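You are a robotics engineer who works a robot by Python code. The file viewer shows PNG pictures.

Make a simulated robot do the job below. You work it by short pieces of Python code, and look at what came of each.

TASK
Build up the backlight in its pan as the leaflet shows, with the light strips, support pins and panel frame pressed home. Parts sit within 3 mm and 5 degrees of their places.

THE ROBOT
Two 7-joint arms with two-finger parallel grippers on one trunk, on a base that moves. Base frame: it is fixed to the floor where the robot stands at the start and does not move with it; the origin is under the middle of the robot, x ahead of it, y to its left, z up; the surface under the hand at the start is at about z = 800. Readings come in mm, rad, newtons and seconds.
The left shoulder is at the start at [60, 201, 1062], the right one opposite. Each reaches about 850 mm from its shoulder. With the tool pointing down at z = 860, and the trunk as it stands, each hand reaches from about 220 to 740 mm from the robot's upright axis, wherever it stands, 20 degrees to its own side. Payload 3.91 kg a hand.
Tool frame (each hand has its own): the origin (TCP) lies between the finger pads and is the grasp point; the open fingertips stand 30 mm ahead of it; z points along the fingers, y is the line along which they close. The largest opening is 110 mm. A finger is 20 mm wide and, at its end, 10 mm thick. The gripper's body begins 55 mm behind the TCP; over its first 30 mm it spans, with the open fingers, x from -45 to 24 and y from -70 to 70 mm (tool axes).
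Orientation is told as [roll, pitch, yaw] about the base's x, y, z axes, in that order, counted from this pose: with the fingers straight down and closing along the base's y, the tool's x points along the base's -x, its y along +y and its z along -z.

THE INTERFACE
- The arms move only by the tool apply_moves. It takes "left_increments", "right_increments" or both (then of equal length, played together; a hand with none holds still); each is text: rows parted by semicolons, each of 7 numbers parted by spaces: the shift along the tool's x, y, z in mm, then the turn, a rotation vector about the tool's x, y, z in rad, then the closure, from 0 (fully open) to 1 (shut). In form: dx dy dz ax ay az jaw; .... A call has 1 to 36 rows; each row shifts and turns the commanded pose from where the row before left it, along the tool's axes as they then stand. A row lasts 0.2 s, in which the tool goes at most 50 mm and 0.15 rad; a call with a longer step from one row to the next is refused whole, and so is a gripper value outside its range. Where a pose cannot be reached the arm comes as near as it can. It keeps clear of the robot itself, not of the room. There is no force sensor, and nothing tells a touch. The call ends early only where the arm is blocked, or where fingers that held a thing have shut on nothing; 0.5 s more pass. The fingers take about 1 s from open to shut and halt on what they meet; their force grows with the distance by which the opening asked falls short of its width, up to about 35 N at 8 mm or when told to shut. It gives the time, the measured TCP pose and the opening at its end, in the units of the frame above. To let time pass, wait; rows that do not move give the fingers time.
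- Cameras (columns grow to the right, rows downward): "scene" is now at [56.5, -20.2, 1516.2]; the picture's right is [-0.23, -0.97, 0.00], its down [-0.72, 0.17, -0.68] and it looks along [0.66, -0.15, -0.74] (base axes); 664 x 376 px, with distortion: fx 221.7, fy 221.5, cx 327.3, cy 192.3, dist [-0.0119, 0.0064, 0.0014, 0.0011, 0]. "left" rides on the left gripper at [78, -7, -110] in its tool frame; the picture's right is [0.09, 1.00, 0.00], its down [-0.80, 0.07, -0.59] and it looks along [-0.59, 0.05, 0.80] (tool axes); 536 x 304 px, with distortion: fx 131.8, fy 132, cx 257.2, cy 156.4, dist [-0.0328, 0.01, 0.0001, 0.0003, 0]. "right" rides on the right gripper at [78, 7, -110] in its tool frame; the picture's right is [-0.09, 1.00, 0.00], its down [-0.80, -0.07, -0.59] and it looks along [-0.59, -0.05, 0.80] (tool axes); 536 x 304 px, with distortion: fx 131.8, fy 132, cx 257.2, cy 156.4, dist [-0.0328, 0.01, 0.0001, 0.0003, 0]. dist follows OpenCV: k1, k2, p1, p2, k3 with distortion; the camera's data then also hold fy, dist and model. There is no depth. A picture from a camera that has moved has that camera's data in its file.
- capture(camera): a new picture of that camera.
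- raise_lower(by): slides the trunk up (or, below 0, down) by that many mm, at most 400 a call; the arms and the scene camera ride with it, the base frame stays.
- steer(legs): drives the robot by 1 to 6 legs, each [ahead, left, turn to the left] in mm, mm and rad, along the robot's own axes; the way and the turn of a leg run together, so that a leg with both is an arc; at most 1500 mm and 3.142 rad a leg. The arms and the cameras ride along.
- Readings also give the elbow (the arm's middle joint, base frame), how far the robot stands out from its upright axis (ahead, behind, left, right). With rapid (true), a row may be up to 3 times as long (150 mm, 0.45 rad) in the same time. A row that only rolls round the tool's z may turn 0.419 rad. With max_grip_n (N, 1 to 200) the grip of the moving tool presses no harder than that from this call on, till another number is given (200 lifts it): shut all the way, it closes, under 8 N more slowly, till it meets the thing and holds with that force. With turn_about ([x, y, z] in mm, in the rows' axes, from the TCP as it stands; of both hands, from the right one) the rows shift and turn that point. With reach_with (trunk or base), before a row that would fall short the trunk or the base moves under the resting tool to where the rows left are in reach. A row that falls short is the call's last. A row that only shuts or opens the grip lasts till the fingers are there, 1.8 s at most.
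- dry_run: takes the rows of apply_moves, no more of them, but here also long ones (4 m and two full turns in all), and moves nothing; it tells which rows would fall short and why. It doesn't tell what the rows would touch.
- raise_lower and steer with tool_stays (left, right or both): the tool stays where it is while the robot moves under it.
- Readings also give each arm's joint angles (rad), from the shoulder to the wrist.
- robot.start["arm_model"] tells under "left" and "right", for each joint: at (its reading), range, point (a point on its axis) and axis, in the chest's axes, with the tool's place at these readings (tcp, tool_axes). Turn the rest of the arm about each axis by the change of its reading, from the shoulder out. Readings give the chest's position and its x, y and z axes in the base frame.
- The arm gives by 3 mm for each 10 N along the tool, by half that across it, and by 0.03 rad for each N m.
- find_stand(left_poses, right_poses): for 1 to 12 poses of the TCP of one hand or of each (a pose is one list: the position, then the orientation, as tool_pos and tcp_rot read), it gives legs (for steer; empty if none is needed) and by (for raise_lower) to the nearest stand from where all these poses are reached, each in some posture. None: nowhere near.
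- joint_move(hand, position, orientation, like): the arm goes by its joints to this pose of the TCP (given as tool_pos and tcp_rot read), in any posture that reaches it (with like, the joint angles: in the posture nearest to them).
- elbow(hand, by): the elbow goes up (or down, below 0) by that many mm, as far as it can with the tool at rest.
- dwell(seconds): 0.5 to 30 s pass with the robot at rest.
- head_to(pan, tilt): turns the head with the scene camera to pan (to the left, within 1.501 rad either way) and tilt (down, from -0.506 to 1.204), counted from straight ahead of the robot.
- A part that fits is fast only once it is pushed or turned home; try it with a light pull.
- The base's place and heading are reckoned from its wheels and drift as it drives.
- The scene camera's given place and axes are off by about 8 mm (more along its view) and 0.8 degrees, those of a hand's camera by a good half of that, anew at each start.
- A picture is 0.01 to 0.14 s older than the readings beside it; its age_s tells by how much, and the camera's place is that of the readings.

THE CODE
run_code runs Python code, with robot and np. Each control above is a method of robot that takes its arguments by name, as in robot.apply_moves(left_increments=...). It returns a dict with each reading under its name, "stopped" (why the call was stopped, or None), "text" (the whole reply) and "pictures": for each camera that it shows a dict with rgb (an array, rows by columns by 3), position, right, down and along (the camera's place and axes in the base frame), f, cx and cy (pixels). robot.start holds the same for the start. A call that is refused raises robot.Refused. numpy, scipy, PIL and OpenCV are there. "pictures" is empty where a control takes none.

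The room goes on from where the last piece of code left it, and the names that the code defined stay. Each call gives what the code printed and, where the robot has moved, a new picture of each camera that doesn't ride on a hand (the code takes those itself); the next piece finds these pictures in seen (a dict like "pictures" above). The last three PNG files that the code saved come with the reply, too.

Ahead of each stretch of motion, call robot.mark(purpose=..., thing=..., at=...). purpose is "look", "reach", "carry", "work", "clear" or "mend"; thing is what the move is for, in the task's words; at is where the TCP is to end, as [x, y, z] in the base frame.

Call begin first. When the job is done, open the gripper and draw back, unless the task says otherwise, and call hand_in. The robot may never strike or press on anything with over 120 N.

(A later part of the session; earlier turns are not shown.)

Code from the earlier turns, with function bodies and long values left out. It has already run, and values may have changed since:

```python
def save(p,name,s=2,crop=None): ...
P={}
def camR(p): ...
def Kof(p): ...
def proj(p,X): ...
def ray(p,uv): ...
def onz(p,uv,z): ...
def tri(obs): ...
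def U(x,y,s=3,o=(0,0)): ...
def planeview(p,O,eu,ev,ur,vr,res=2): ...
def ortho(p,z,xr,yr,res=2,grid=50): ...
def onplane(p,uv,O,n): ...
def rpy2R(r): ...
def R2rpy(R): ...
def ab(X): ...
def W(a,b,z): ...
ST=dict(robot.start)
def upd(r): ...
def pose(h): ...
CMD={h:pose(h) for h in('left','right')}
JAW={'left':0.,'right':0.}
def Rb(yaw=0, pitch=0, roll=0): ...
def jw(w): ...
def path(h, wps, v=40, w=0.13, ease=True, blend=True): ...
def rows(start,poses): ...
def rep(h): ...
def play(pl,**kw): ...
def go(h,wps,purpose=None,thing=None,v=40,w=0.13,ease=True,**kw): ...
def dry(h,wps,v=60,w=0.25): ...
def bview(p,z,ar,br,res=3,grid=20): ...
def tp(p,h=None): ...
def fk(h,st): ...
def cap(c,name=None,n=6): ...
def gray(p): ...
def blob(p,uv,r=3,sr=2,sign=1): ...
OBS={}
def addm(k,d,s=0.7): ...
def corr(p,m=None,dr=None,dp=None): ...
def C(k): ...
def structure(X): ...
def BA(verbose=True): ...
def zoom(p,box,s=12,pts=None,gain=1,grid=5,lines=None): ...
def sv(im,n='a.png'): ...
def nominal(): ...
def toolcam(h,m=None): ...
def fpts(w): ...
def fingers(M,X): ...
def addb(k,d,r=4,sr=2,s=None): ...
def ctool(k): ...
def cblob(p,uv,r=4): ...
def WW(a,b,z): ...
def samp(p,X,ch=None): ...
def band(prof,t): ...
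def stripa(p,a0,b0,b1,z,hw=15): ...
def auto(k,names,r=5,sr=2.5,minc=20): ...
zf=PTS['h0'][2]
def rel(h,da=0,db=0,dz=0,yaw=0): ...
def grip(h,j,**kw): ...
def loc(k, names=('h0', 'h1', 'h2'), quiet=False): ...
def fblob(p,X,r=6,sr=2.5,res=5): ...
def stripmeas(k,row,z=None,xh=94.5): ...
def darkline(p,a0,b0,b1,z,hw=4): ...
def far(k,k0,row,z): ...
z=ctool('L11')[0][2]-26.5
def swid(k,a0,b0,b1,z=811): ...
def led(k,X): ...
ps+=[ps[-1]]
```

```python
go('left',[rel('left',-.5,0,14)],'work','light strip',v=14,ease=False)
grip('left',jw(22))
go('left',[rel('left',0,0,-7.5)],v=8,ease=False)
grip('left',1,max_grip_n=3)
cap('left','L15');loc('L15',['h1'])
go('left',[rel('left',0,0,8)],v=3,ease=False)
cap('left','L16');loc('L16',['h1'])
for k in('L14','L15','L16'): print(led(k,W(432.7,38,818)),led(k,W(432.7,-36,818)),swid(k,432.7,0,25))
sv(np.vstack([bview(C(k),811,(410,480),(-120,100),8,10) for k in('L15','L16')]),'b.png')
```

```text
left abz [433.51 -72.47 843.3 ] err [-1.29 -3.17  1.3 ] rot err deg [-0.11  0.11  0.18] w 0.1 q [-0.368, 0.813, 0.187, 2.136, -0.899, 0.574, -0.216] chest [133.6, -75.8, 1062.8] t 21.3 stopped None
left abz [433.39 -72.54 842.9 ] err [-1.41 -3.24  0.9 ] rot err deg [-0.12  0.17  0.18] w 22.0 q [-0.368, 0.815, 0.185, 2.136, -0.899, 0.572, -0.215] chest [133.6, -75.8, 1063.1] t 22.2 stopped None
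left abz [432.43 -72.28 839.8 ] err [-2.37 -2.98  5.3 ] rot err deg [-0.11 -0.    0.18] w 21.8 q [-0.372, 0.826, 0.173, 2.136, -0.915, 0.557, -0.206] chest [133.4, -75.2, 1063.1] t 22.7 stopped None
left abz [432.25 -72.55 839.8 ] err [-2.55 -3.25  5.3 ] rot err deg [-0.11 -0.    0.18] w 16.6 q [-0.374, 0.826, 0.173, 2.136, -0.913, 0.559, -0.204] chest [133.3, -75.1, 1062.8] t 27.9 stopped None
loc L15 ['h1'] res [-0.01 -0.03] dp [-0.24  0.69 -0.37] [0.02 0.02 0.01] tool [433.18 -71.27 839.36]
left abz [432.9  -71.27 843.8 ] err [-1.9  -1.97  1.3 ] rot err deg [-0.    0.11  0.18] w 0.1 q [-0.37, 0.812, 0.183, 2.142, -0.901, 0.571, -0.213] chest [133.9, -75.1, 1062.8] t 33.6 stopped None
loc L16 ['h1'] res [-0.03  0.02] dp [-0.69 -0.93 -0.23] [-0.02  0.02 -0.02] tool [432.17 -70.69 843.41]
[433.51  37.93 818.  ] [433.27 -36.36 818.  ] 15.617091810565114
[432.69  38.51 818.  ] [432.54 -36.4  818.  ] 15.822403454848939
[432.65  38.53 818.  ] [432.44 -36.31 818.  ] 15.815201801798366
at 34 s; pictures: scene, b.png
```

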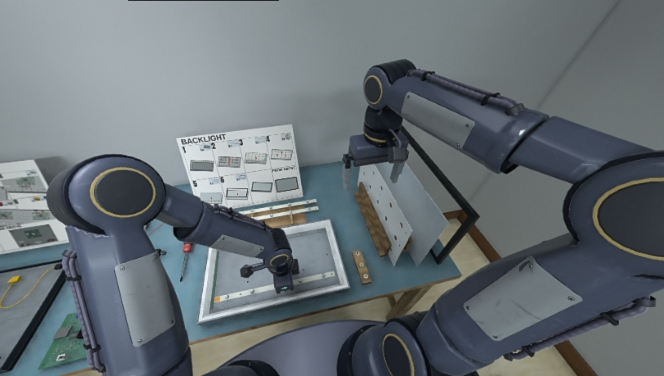

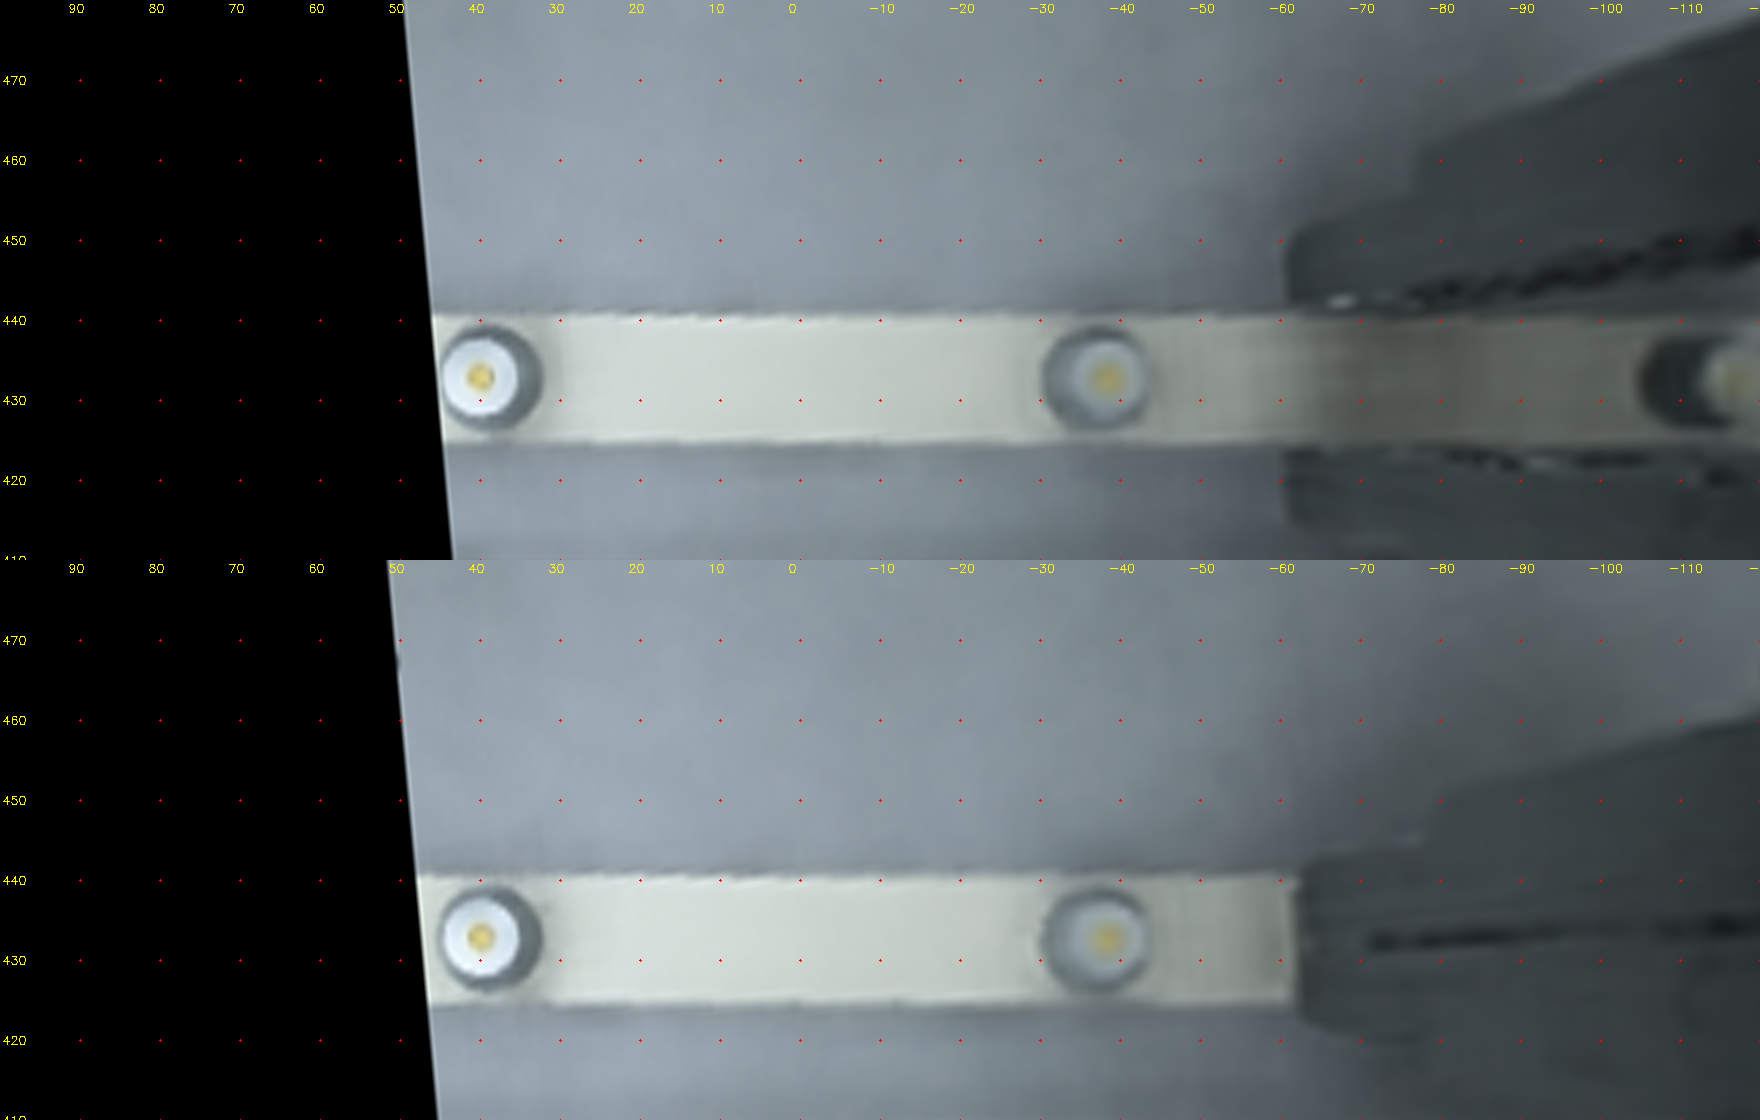

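```python
RS=Rb(-89.75)
go('left',[(W(450,-68,872),RS,jw(12)),(W(600,-35,888),None,jw(28)),(W(700,-20,880),None),(W(712,-20,862),None),(W(712.2,-20,838.8),None,None,15)],'reach','light strip',max_grip_n=22)
cap('left','L17');loc('L17',['h1','h2','pl2','sl1','sl2']);save(P['L17'],'a.png',3)
```

```text
left abz [709.98 -21.69 842.4 ] err [-2.22 -1.69  3.6 ] rot err deg [-0.17  0.11 -0.02] w 29.2 q [-0.049, 1.161, 0.3, 1.103, -0.712, 1.089, -0.995] chest [135.6, -74.7, 1060.4] t 36.2 stopped None
loc L17 ['h1', 'h2', 'pl2', 'sl1', 'sl2'] res [-0.09  0.01  0.05  0.02  0.14  0.2   0.07 -0.01 -0.06 -0.01] dp [-0.03 -0.93  0.08] [-0.04  0.02  0.04] tool [710.23 -21.4  842.57]
at 36 s; pictures: scene, a.png
```

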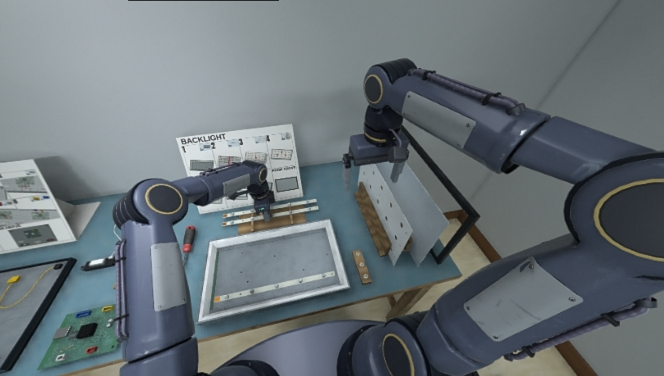

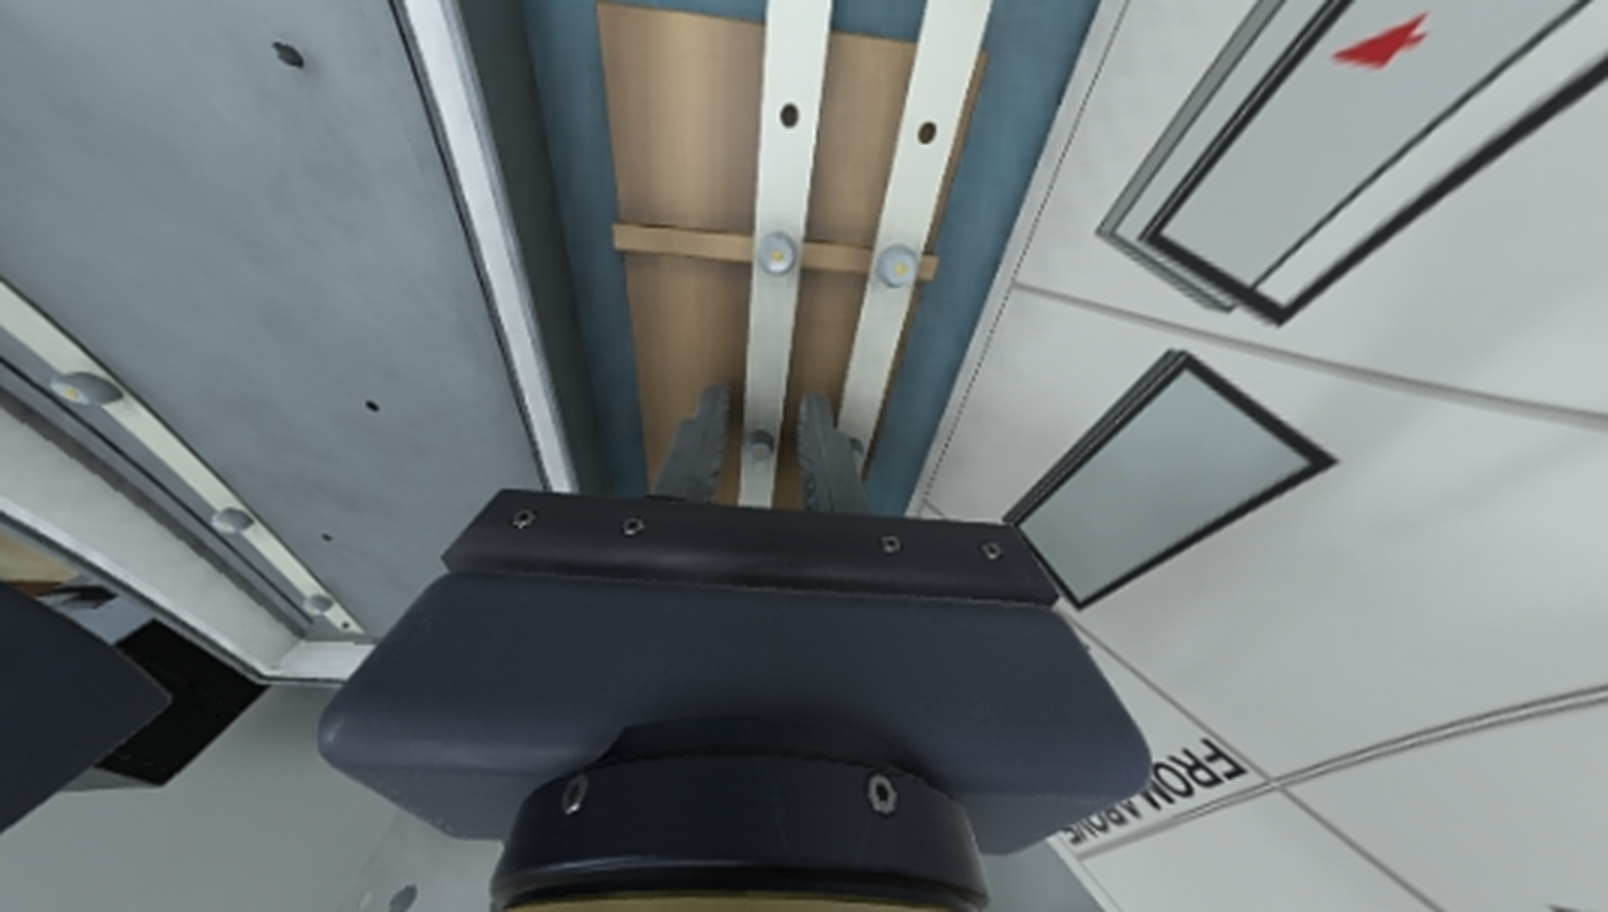

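```python
go('left',[rel('left',0,0,-3.3)],'reach','light strip')
cap('left','L18');loc('L18',['h1','h2','pl2','sl1','sl2'])
t=ab(ctool('L18')[0])
if 837.5<t[2]<840.3 and abs(t[0]-709.7)<1.8:
    grip('left',1)
    print(ST['left_width'])
    if 13<ST['left_width']<17:
        go('left',[rel('left',0,0,20)+(None,20),(W(700,-20,882),None),(W(540,-20,884),None),(W(508,-20,870),None),(W(504.5,-19.5,845),None,None,15)],'carry','light strip')
        cap('left','L19');loc('L19',['h0','h1','pl2','sl2']);stripmeas('L19',1);save(P['L19'],'a.png',3)
```

```text
left abz [711.08 -22.2  837.9 ] err [-1.12 -2.2   2.4 ] rot err deg [-0.06  0.11 -0.14] w 29.2 q [-0.049, 1.169, 0.297, 1.103, -0.714, 1.079, -0.991] chest [135.6, -74.7, 1060.4] t 36.8 stopped None
loc L18 ['h1', 'h2', 'pl2', 'sl1', 'sl2'] res [-0.11 -0.01  0.06  0.04  0.27  0.18  0.08 -0.05 -0.08  0.01] dp [-0.23  0.15 -0.47] [-0.02  0.02  0.04] tool [709.79 -22.69 838.12]
left abz [710.84 -22.34 838.4 ] err [-1.36 -2.34  2.9 ] rot err deg [ 0.06  0.34 -0.02] w 14.9 q [-0.051, 1.171, 0.297, 1.1, -0.712, 1.086, -0.993] chest [135.6, -74.7, 1060.4] t 38.3 stopped None
14.9
left abz [502.36 -21.86 847.  ] err [-2.14 -2.36  2.  ] rot err deg [ 0.06  0.34 -0.19] w 14.9 q [-0.129, 0.791, 0.227, 1.991, -0.853, 0.681, -0.522] chest [134.7, -76.1, 1062.4] t 40.7 stopped None
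loc L19 ['h0', 'h1', 'pl2'] res [ 0.02  0.04 -0.   -0.07 -0.05 -0.25] dp [ 0.43  0.74 -1.11] [ 0.04 -0.01  0.03] tool [502.26 -20.53 847.69]
hole-peg [-0.54  2.63 11.97] centres [-0.47 -0.58 -0.59 -0.68] right end off -1.05 tool [502.26 -20.53 847.69] rot [0.08 0.2  0.05]
at 41 s; pictures: scene, a.png
```

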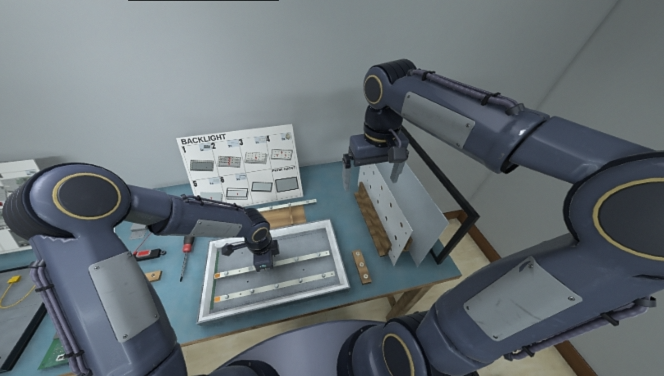

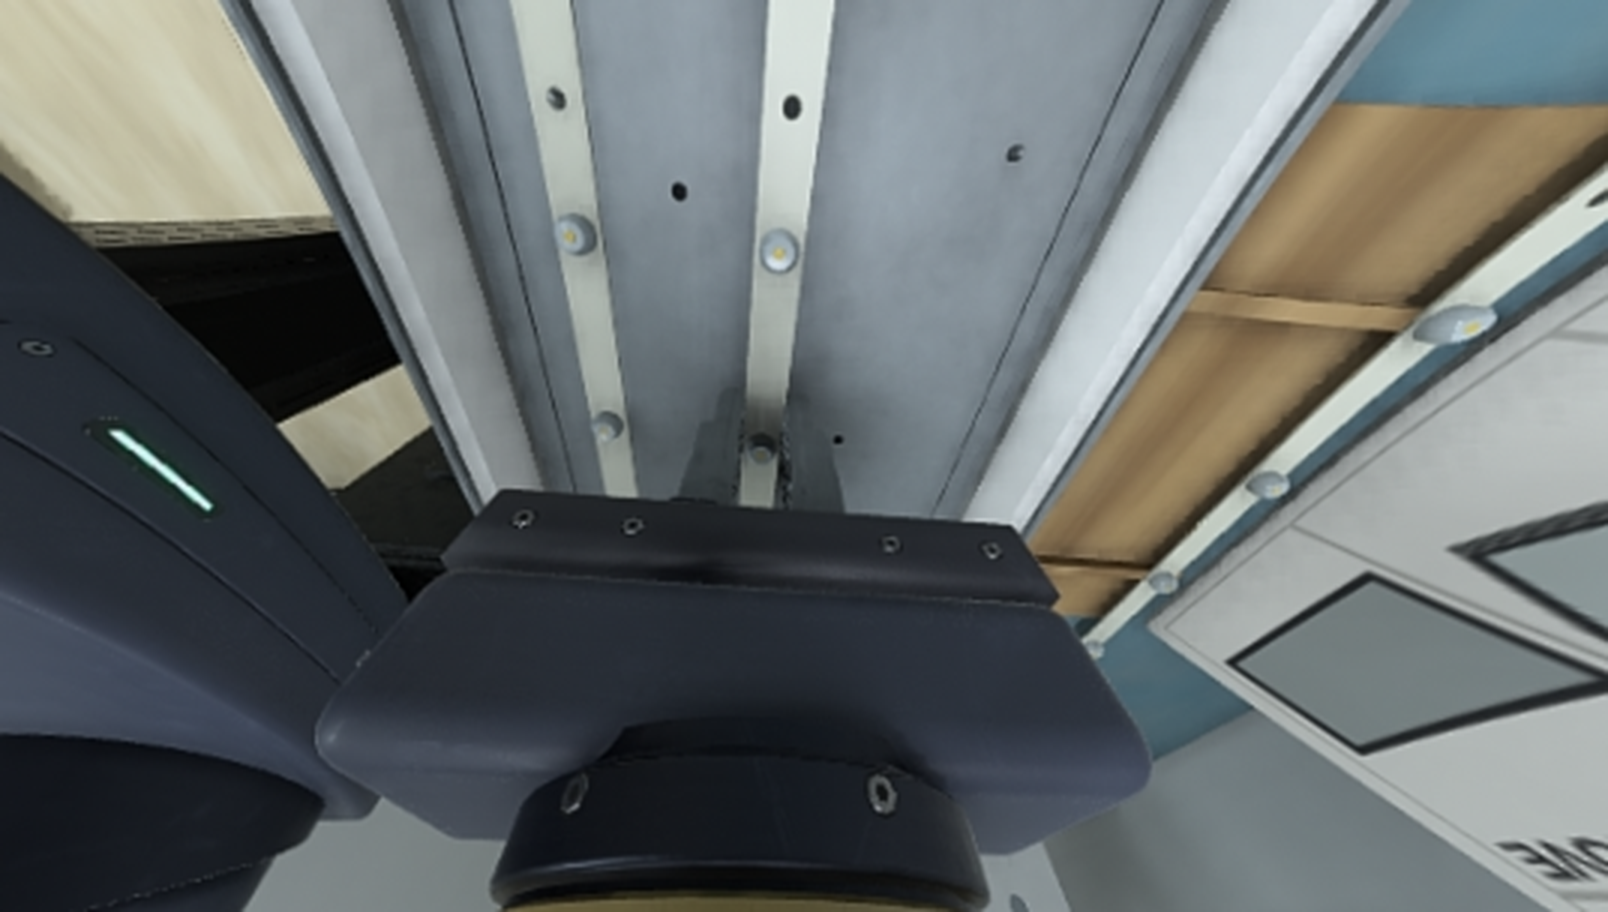

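```python
def stripcorr(e,er,dz):
    yaw=np.degrees((e[0]-er)/289); da=-(e[0]+(er-e[0])*95/289)
    return rel('left',da,-e[1],dz,yaw)
go('left',[stripcorr([-.5,2.6],-1.05,-5.7)],'carry','light strip',v=4,ease=False)
cap('left','L20');loc('L20',['h0','h1','pl2']);e,er=stripmeas('L20',1)
sv(bview(C('L20'),zf+4,(420,540),(-70,100),8,10),'b.png')
```

```text
left abz [504.19 -22.36 843.4 ] err [-0.99 -0.26  4.1 ] rot err deg [ 0.06  0.34 -0.3 ] w 14.9 q [-0.136, 0.81, 0.22, 1.981, -0.86, 0.672, -0.513] chest [134.8, -76.1, 1062.4] t 41.5 stopped None
loc L20 ['h0', 'h1', 'pl2'] res [ 0.05  0.03 -0.07 -0.03  0.05 -0.21] dp [ 0.24 -0.14 -0.83] [ 0.01 -0.01 -0.01] tool [504.38 -23.4  842.34]
hole-peg [ 1.54 -0.29  6.62] centres [1.53 1.5  1.47 1.44] right end off 1.31 tool [504.38 -23.4  842.34] rot [0.03 0.28 0.09]
at 41 s; pictures: scene, b.png
```

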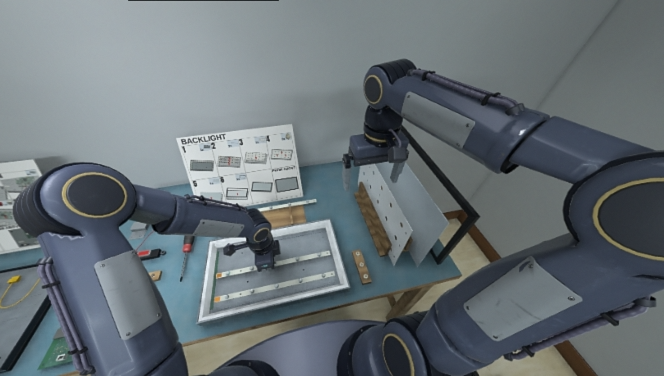

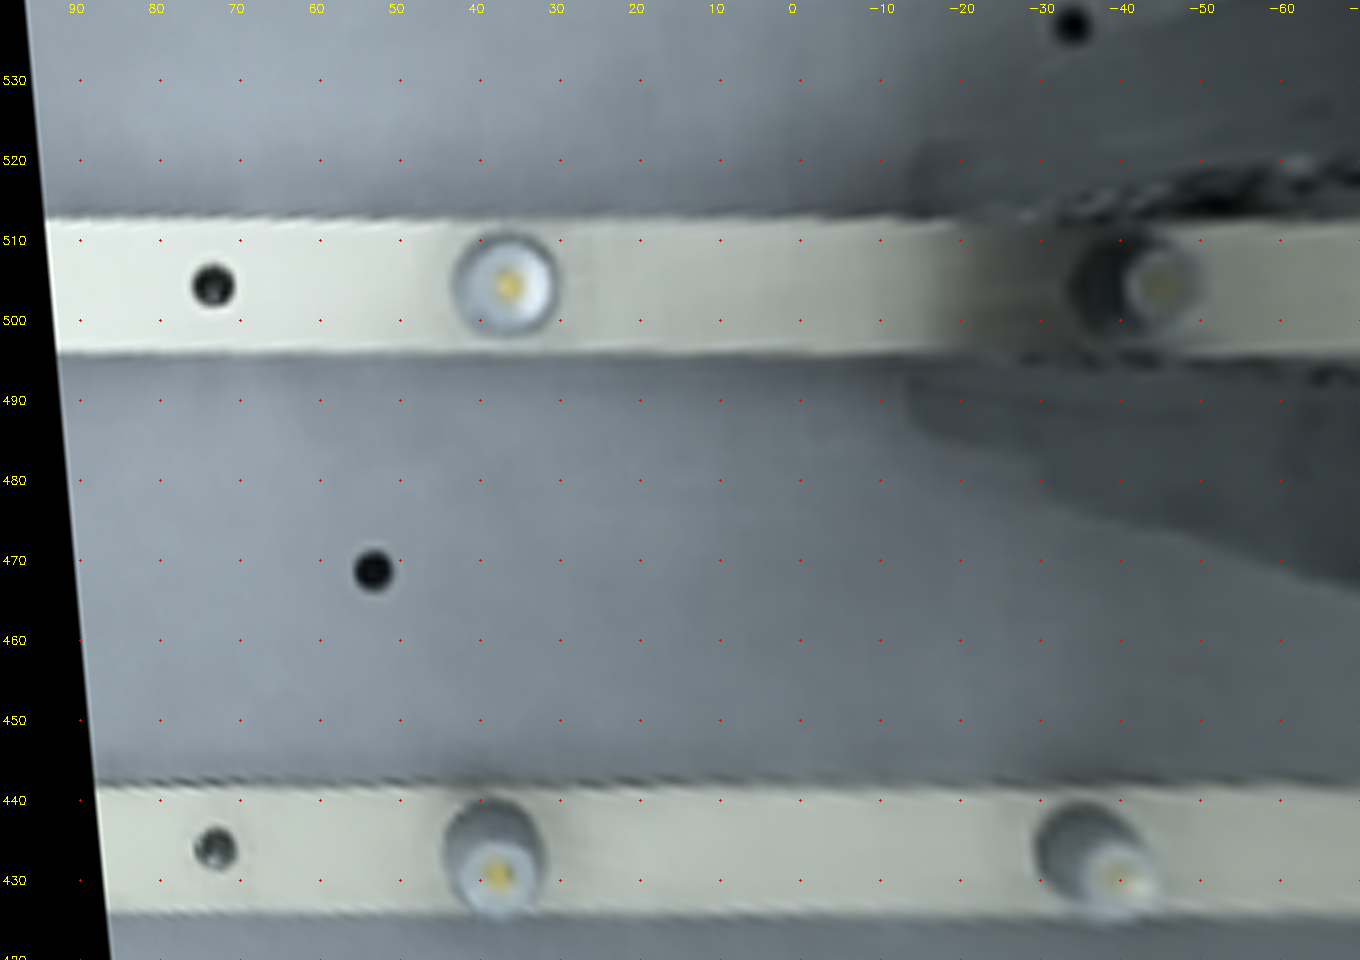

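```python
go('left',[rel('left',-1.1,.2,-.7),rel('left',-1.1,.2,-3)],'carry','light strip',v=2,ease=False)
cap('left','L21');loc('L21',['h0','h1','pl2']);e,er=stripmeas('L21',1)
sv(bview(C('L21'),zf+4,(420,540),(-70,100),8,10),'b.png')
```

```text
left abz [501.95 -23.   838.4 ] err [-2.13 -1.1   2.1 ] rot err deg [ 0.06  0.23 -0.3 ] w 14.9 q [-0.14, 0.815, 0.213, 1.984, -0.869, 0.66, -0.504] chest [134.6, -76.2, 1062.4] t 42.0 stopped None
loc L21 ['h0', 'h1', 'pl2'] res [-0.02 -0.01 -0.   -0.03  0.08 -0.02] dp [-0.55  1.44 -0.09] [ 0.04  0.02 -0.  ] tool [503.21 -23.35 839.03]
hole-peg [ 0.19 -0.31  3.31] centres [0.27 0.28 0.29 0.27] right end off 0.37 tool [503.21 -23.35 839.03] rot [0.   0.2  0.15]
at 42 s; pictures: scene, b.png
```

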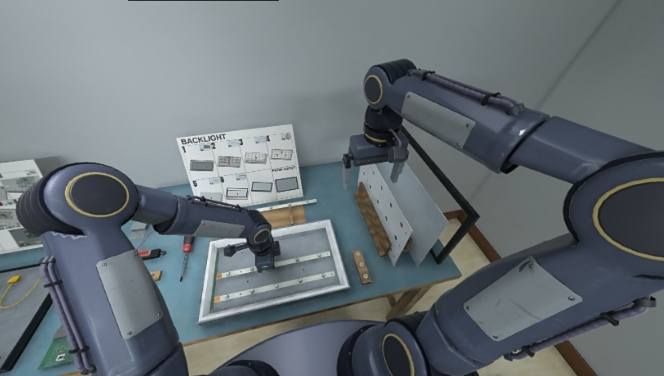

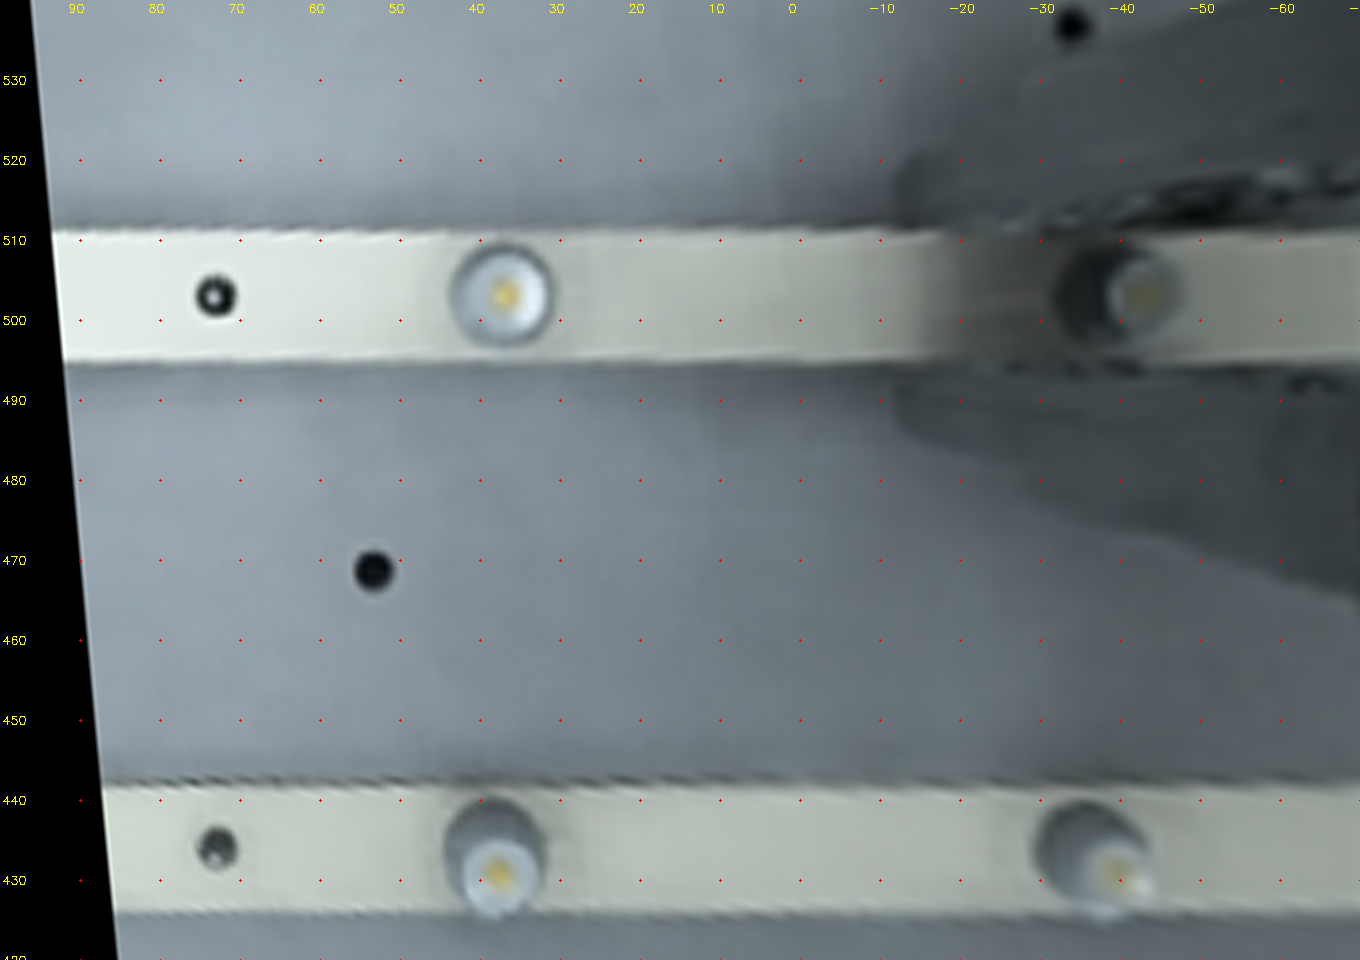

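```python
def led(k,X,r=3.2):
    p=C(k);c=ab(X);res=5;n=int((r+4)*res);t=np.arange(-n,n+1)/res
    uv=proj(p,X)
    if not(3<uv[0]<532 and 3<uv[1]<300): return np.full(3,np.nan)
    g=samp(p,WW(c[0]+t[:,None],c[1]+t[None,:],c[2]),[-.5,-.5,1])
    q,cc=blob({'f32':g[...,None]},(n,n),int(r*res),int(3*res))
    if q is None or cc<8: return np.full(3,np.nan)
    return np.array([c[0]+(q[1]-n)/res,c[1]+(q[0]-n)/res,c[2]])
ROW=[432.7,502.7,572.7];LB=[113.5,38.5,-36.4,-111.3,-186.2]
def leds(k,rws,js=(1,2)):
    print(k,[ [tuple(np.round(led(k,W(ROW[i],LB[j],818))[:2]-[ROW[i],LB[j]],2).tolist()) for j in js] for i in rws])
def release_press(row,n):
    robot.mark(purpose='clear',thing='light strip',at=[float(x) for x in CMD['left'][0]])
    grip('left',jw(24))
    k='L%da'%n;cap('left',k);loc(k,['h0','h1']);e,er=stripmeas(k,row,811);leds(k,range(row+1))
    if abs(er)>1.2 or np.abs(e[:2]).max()>1.2: print('off');return False
    db=-72-ab(ctool(k)[0])[1]
    go('left',[rel('left',0,db/2,13)+(jw(24),),rel('left',0,db,13)+(jw(10),),rel('left',0,db,7)+(1,4)],'reach','light strip',v=20)
    k='L%db'%n;cap('left',k);loc(k,['h1']);leds(k,range(row+1))
    ps=path('left',[rel('left',0,0,-17)],v=6,ease=False); ps+=[ps[-1]]
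    robot.mark(purpose='work',thing='light strip',at=[float(x) for x in W(ROW[row],-72,840)])
    play({'left':ps})
    k='L%dc'%n;cap('left',k);loc(k,['h1']);leds(k,range(row+1))
    play({'left':[rel('left',0,0,13)+(1,),rel('left',0,0,15)+(jw(21),),rel('left',0,0,15)+(jw(21),)]})
    k='L%dd'%n;cap('left',k);loc(k,['h1']);leds(k,range(row+1))
    return True
leds('L21',(0,1))
release_press(1,22)
sv(np.vstack([bview(C(k),811,(420,520),(-130,60),8,10) for k in('L22b','L22d')]),'b.png')
```

```text
L21 [[(0.51, -0.23), (0.38, 0.14)], [(0.26, -1.1), (0.13, -3.26)]]
left abz [501.74 -23.77 838.7 ] err [-2.34 -1.87  2.4 ] rot err deg [ 0.06  0.23 -0.3 ] w 23.9 q [-0.141, 0.813, 0.211, 1.991, -0.871, 0.658, -0.499] chest [134.5, -76.2, 1062.4] t 42.7 stopped None
loc L22a ['h0', 'h1'] res [ 0.2  -0.05 -0.31  0.06] dp [ 0.62 -0.4  -1.32] [-0.01 -0.02 -0.13] tool [501.01 -23.17 838.95]
hole-peg [-0.62 -0.13  1.28] centres [-0.41 -0.49 -0.58 -0.54] right end off -0.87 tool [501.01 -23.17 838.95] rot [ 0.05  0.05 -0.03]
L22a [[(0.2, -0.03), (-0.13, 0.41)], [(-0.44, -0.49), (-0.8, -1.06)]]
left abz [502.31 -71.13 844.7 ] err [-1.77 -0.4   1.4 ] rot err deg [ 0.11  0.06 -0.19] w 0.2 q [-0.253, 0.869, 0.236, 1.922, -0.836, 0.705, -0.419] chest [134.8, -76.3, 1062.4] t 44.2 stopped None
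loc L22b ['h1'] res [ 0.03 -0.01] dp [0.78 0.32 0.1 ] [ 0.01 -0.02  0.01] tool [501.72 -71.73 845.18]
L22b [[(nan, nan), (0.15, -0.09)], [(-0.37, -0.0), (-0.39, -0.46)]]
left abz [502.8  -71.99 840.6 ] err [-1.28 -1.26 14.3 ] rot err deg [ 0.12 -0.34 -0.19] w 0.2 q [-0.258, 0.885, 0.223, 1.918, -0.85, 0.689, -0.408] chest [133.4, -76.7, 1063.6] t 45.1 stopped None
loc L22c ['h1'] res [ 0.03 -0.02] dp [ 0.75  0.98 -0.04] [ 0.02 -0.02  0.01] tool [501.65 -72.17 840.12]
L22c [[(nan, nan), (0.5, -0.09)], [(0.0, -0.37), (-0.06, -0.14)]]
left abz [503.81 -72.47 843.4 ] err [-0.27 -1.74  2.1 ] rot err deg [-0.11 -0.   -0.02] w 20.8 q [-0.248, 0.871, 0.234, 1.922, -0.834, 0.696, -0.424] chest [134.8, -75.5, 1062.8] t 45.9 stopped None
loc L22d ['h1'] res [-0. -0.] dp [-0.12  0.   -0.03] [ 0.  0. -0.] tool [502.31 -71.58 843.48]
L22d [[(nan, nan), (0.35, -0.4)], [(-0.12, -0.2), (-0.06, -0.16)]]
at 46 s; pictures: scene, b.png
```

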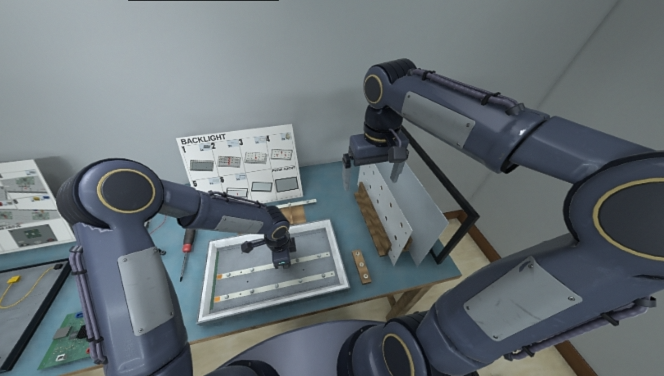

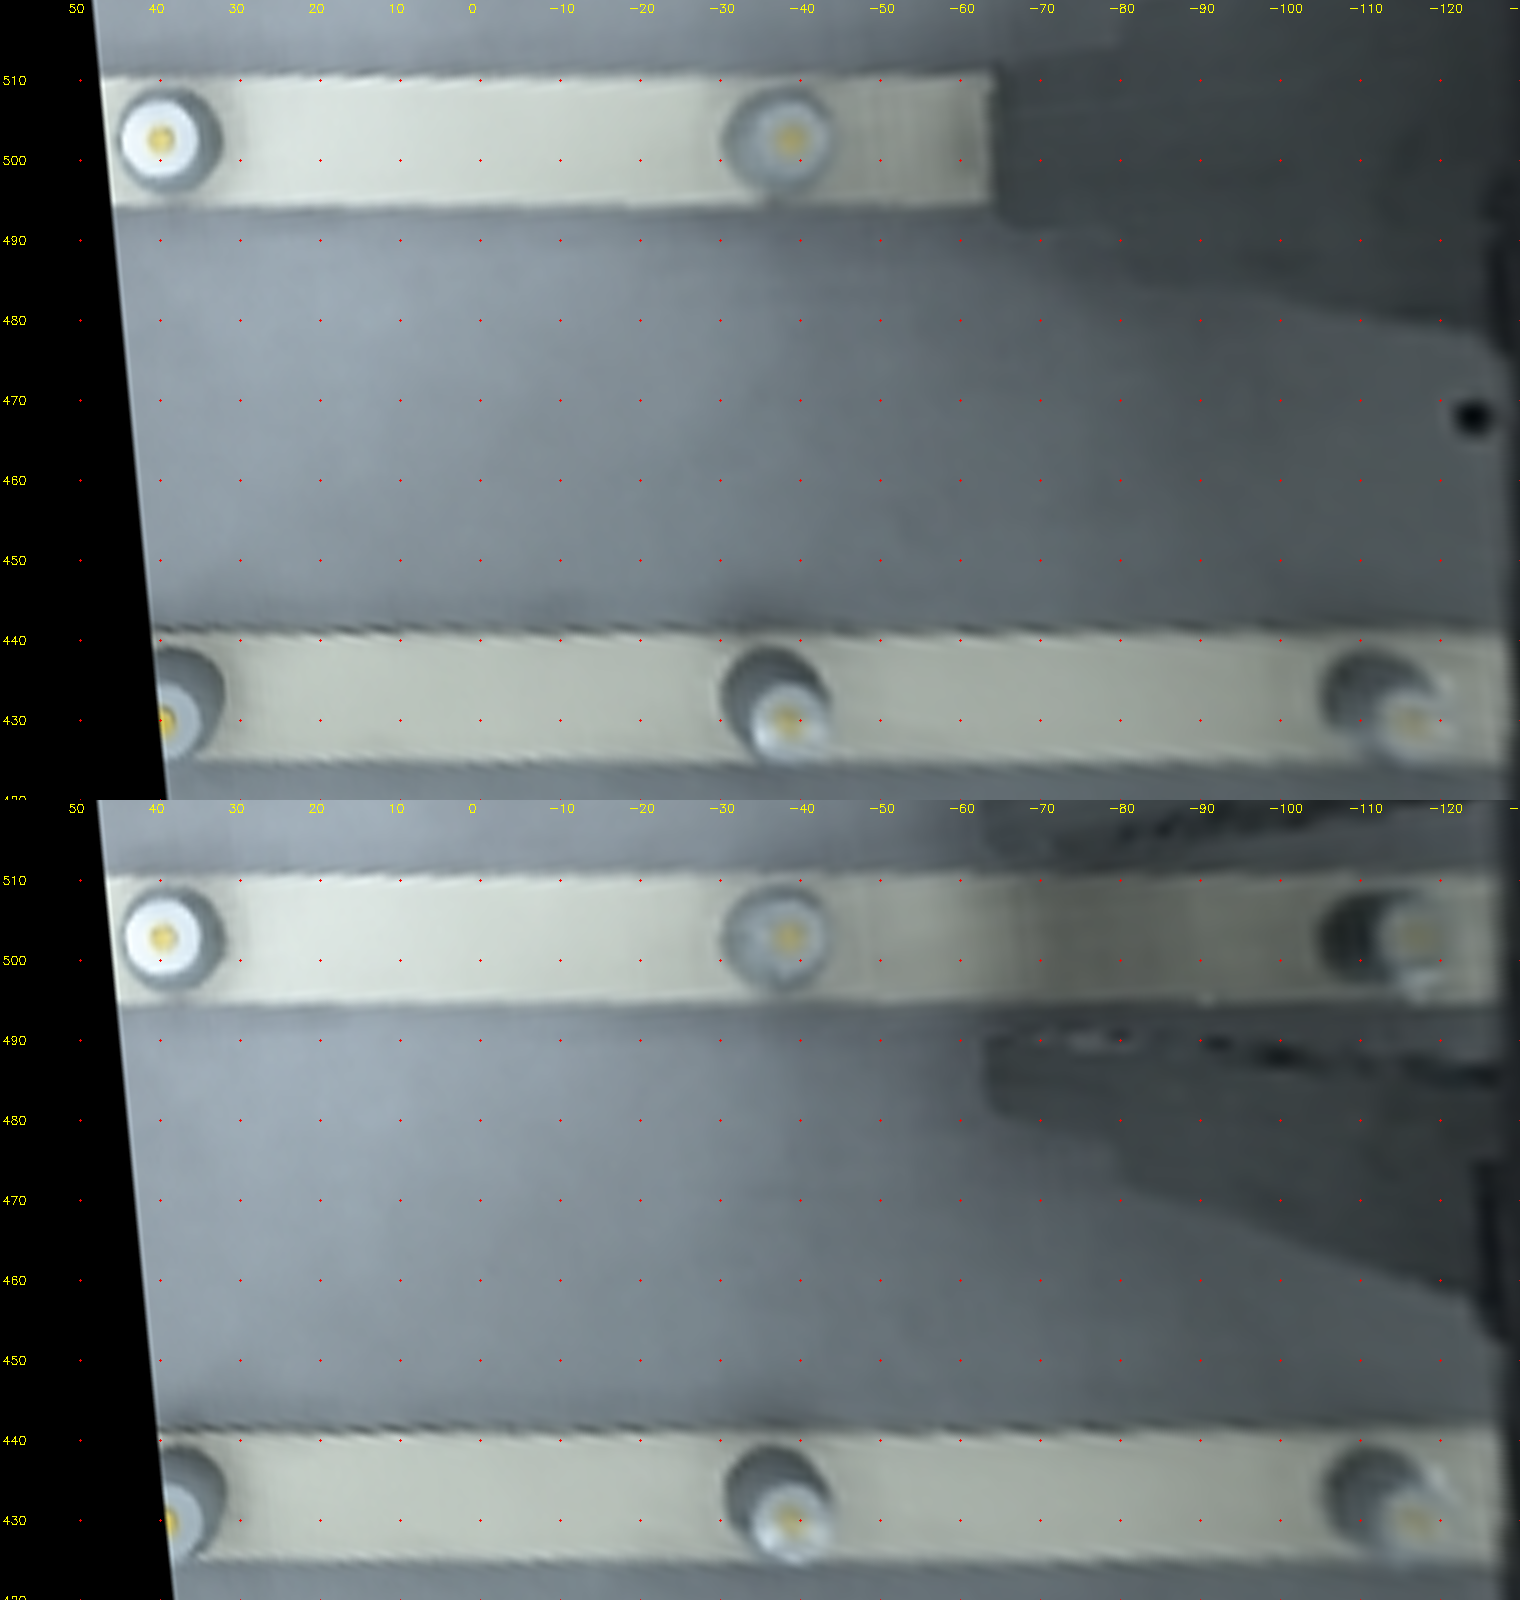

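```python
def pull(row,n,dz):
    robot.mark(purpose='work',thing='light strip',at=[float(x) for x in W(ROW[row],-72,842)])
    play({'left':[rel('left',0,0,dz)+(JAW['left'],)]})
    grip('left',jw(13),max_grip_n=8)
    k='L%de'%n;cap('left',k);loc(k,['h1']);leds(k,range(row+1))
    go('left',[rel('left',0,0,3.5)],v=2,ease=False)
    k='L%df'%n;cap('left',k);loc(k,['h1']);leds(k,range(row+1))
pull(1,22,-5.3)
```

```text
left abz [502.92 -71.92 838.7 ] err [-1.16 -1.19  2.7 ] rot err deg [ 0.    0.   -0.07] w 20.8 q [-0.253, 0.885, 0.227, 1.92, -0.843, 0.688, -0.415] chest [134.8, -75.4, 1063.1] t 46.4 stopped None
left abz [502.91 -72.74 838.8 ] err [-1.17 -2.01  2.8 ] rot err deg [ 0.   -0.06 -0.07] w 15.8 q [-0.255, 0.885, 0.225, 1.918, -0.846, 0.688, -0.414] chest [134.9, -75.2, 1063.1] t 47.2 stopped None
loc L22e ['h1'] res [-0.03 -0.03] dp [-1.09  0.51 -0.36] [ 0.02  0.03 -0.  ] tool [502.64 -72.39 839.42]
L22e [[(nan, nan), (0.26, -0.05)], [(0.14, -0.03), (-0.05, -0.09)]]
left abz [503.01 -72.77 838.9 ] err [-1.07 -2.04 -0.6 ] rot err deg [ 0.    0.   -0.07] w 15.2 q [-0.255, 0.885, 0.225, 1.918, -0.843, 0.689, -0.415] chest [135.1, -75.3, 1062.9] t 47.8 stopped None
loc L22f ['h1'] res [-0.03 -0.03] dp [-1.11  0.54 -0.37] [ 0.02  0.03 -0.  ] tool [502.77 -72.4  839.47]
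L22f [[(nan, nan), (0.23, -0.05)], [(0.0, 0.01), (-0.0, -0.05)]]
at 48 s; pictures: scene
```

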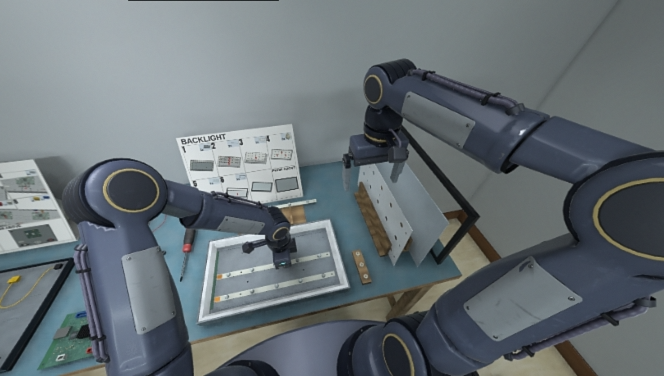

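```python
robot.mark(purpose='clear',thing='light strip',at=[float(x) for x in CMD['left'][0]])
grip('left',jw(24),max_grip_n=22)
go('left',[(W(520,-68,874),RS,jw(28)),(W(620,-42,888),None),(W(738,-21,880),None),(W(751,-20,862),None),(W(751.5,-19.5,837),None,None,15)],'reach','light strip')
cap('left','L23');loc('L23',['h1','h2','pl2','sl2']);save(P['L23'],'a.png',3)
```

```text
left abz [503.3  -72.84 841.1 ] err [-0.78 -2.12  1.6 ] rot err deg [ 0.    0.   -0.07] w 24.2 q [-0.253, 0.881, 0.229, 1.916, -0.84, 0.695, -0.419] chest [134.9, -75.4, 1063.1] t 48.6 stopped None
left abz [750.65 -20.58 837.6 ] err [-0.85 -1.08  0.6 ] rot err deg [ 0.17  0.17 -0.14] w 28.6 q [-0.068, 1.283, 0.293, 0.841, -0.684, 1.19, -1.101] chest [135.8, -76.2, 1060.6] t 51.0 stopped None
loc L23 ['h1', 'h2', 'pl2', 'sl2'] res [-0.3  -0.02 -0.05 -0.04  0.98  2.28  0.07 -0.11] dp [ 0.55  0.56 -0.58] [-0.14 -0.   -0.04] tool [750.71 -20.5  837.57]
at 51 s; pictures: scene, a.png
```

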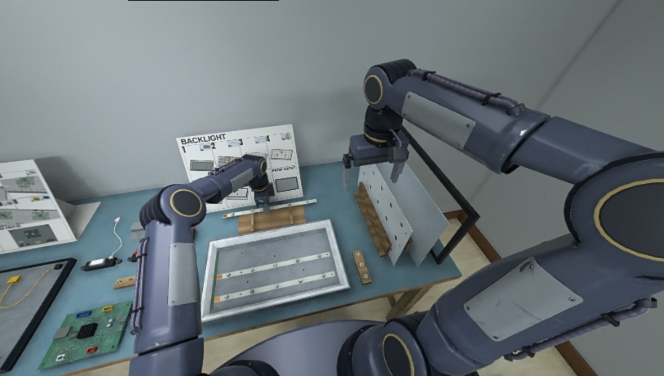

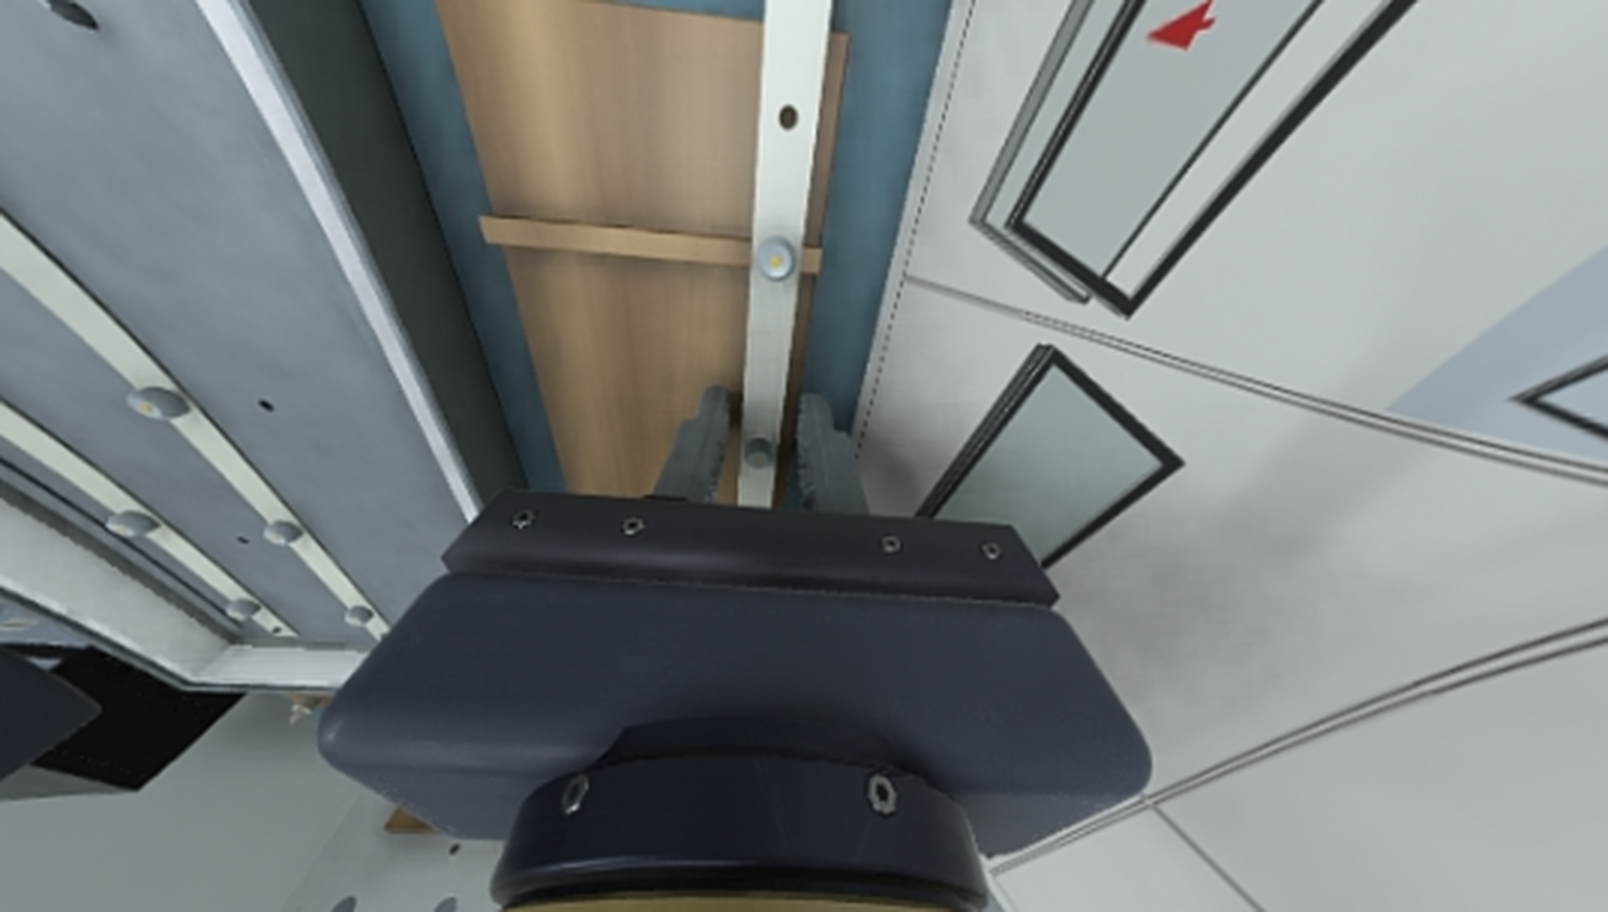

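```python
del OBS['L23','pl2']
play({'left':[rel('left',-.7,0,1.2)+(jw(22),)]})
grip('left',1)
cap('left','L24');loc('L24',['h1','h2','sl2'])
if 13<ST['left_width']<17:
    go('left',[rel('left',-2,0,20)+(None,20),(W(735,-20,882),None),(W(600,-20,884),None),(W(577,-20,872),None),(W(574.3,-19.5,843),None,None,15)],'carry','light strip')
    cap('left','L25');loc('L25',['h0','h1']);e,er=stripmeas('L25',2);save(P['L25'],'a.png',3);leds('L25',(0,1),(1,2,3))
```

```text
left abz [749.39 -19.11 841.1 ] err [-1.41  0.39  2.9 ] rot err deg [ 0.17  0.29 -0.14] w 22.4 q [-0.068, 1.276, 0.293, 0.848, -0.684, 1.192, -1.1] chest [135.8, -76.1, 1060.6] t 51.6 stopped None
left abz [749.22 -19.37 841.2 ] err [-1.58  0.13  3.  ] rot err deg [ 0.06 -0.17  0.04] w 15.0 q [-0.068, 1.272, 0.293, 0.855, -0.686, 1.183, -1.096] chest [135.6, -76.2, 1060.6] t 52.7 stopped None
loc L24 ['h1', 'h2', 'sl2'] res [-0.02 -0.1   0.02  0.06  0.01  0.04] dp [-0.03 -0.31 -0.04] [-0.02  0.01 -0.05] tool [749.74 -20.31 840.86]
left abz [571.3  -19.94 843.7 ] err [-3.   -0.44  0.7 ] rot err deg [-0.06 -0.17  0.04] w 15.0 q [-0.082, 0.885, 0.248, 1.747, -0.794, 0.789, -0.684] chest [135.6, -75.5, 1061.9] t 55.0 stopped None
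loc L25 ['h0', 'h1'] res [-0.01  0.02  0.   -0.02] dp [-0.33 -0.15  0.  ] [-0.    0.01  0.01] tool [570.81 -20.9  843.98]
hole-peg [-2.   -0.46  8.27] centres [-1.92 -1.98 -1.97 -2.  ] right end off -2.09 tool [570.81 -20.9  843.98] rot [ 0.06 -0.13  0.12]
L25 [[(0.33, -0.19), (0.11, -0.04), (nan, nan)], [(0.14, -0.18), (-0.07, 0.02), (nan, nan)]]
at 55 s; pictures: scene, a.png
```

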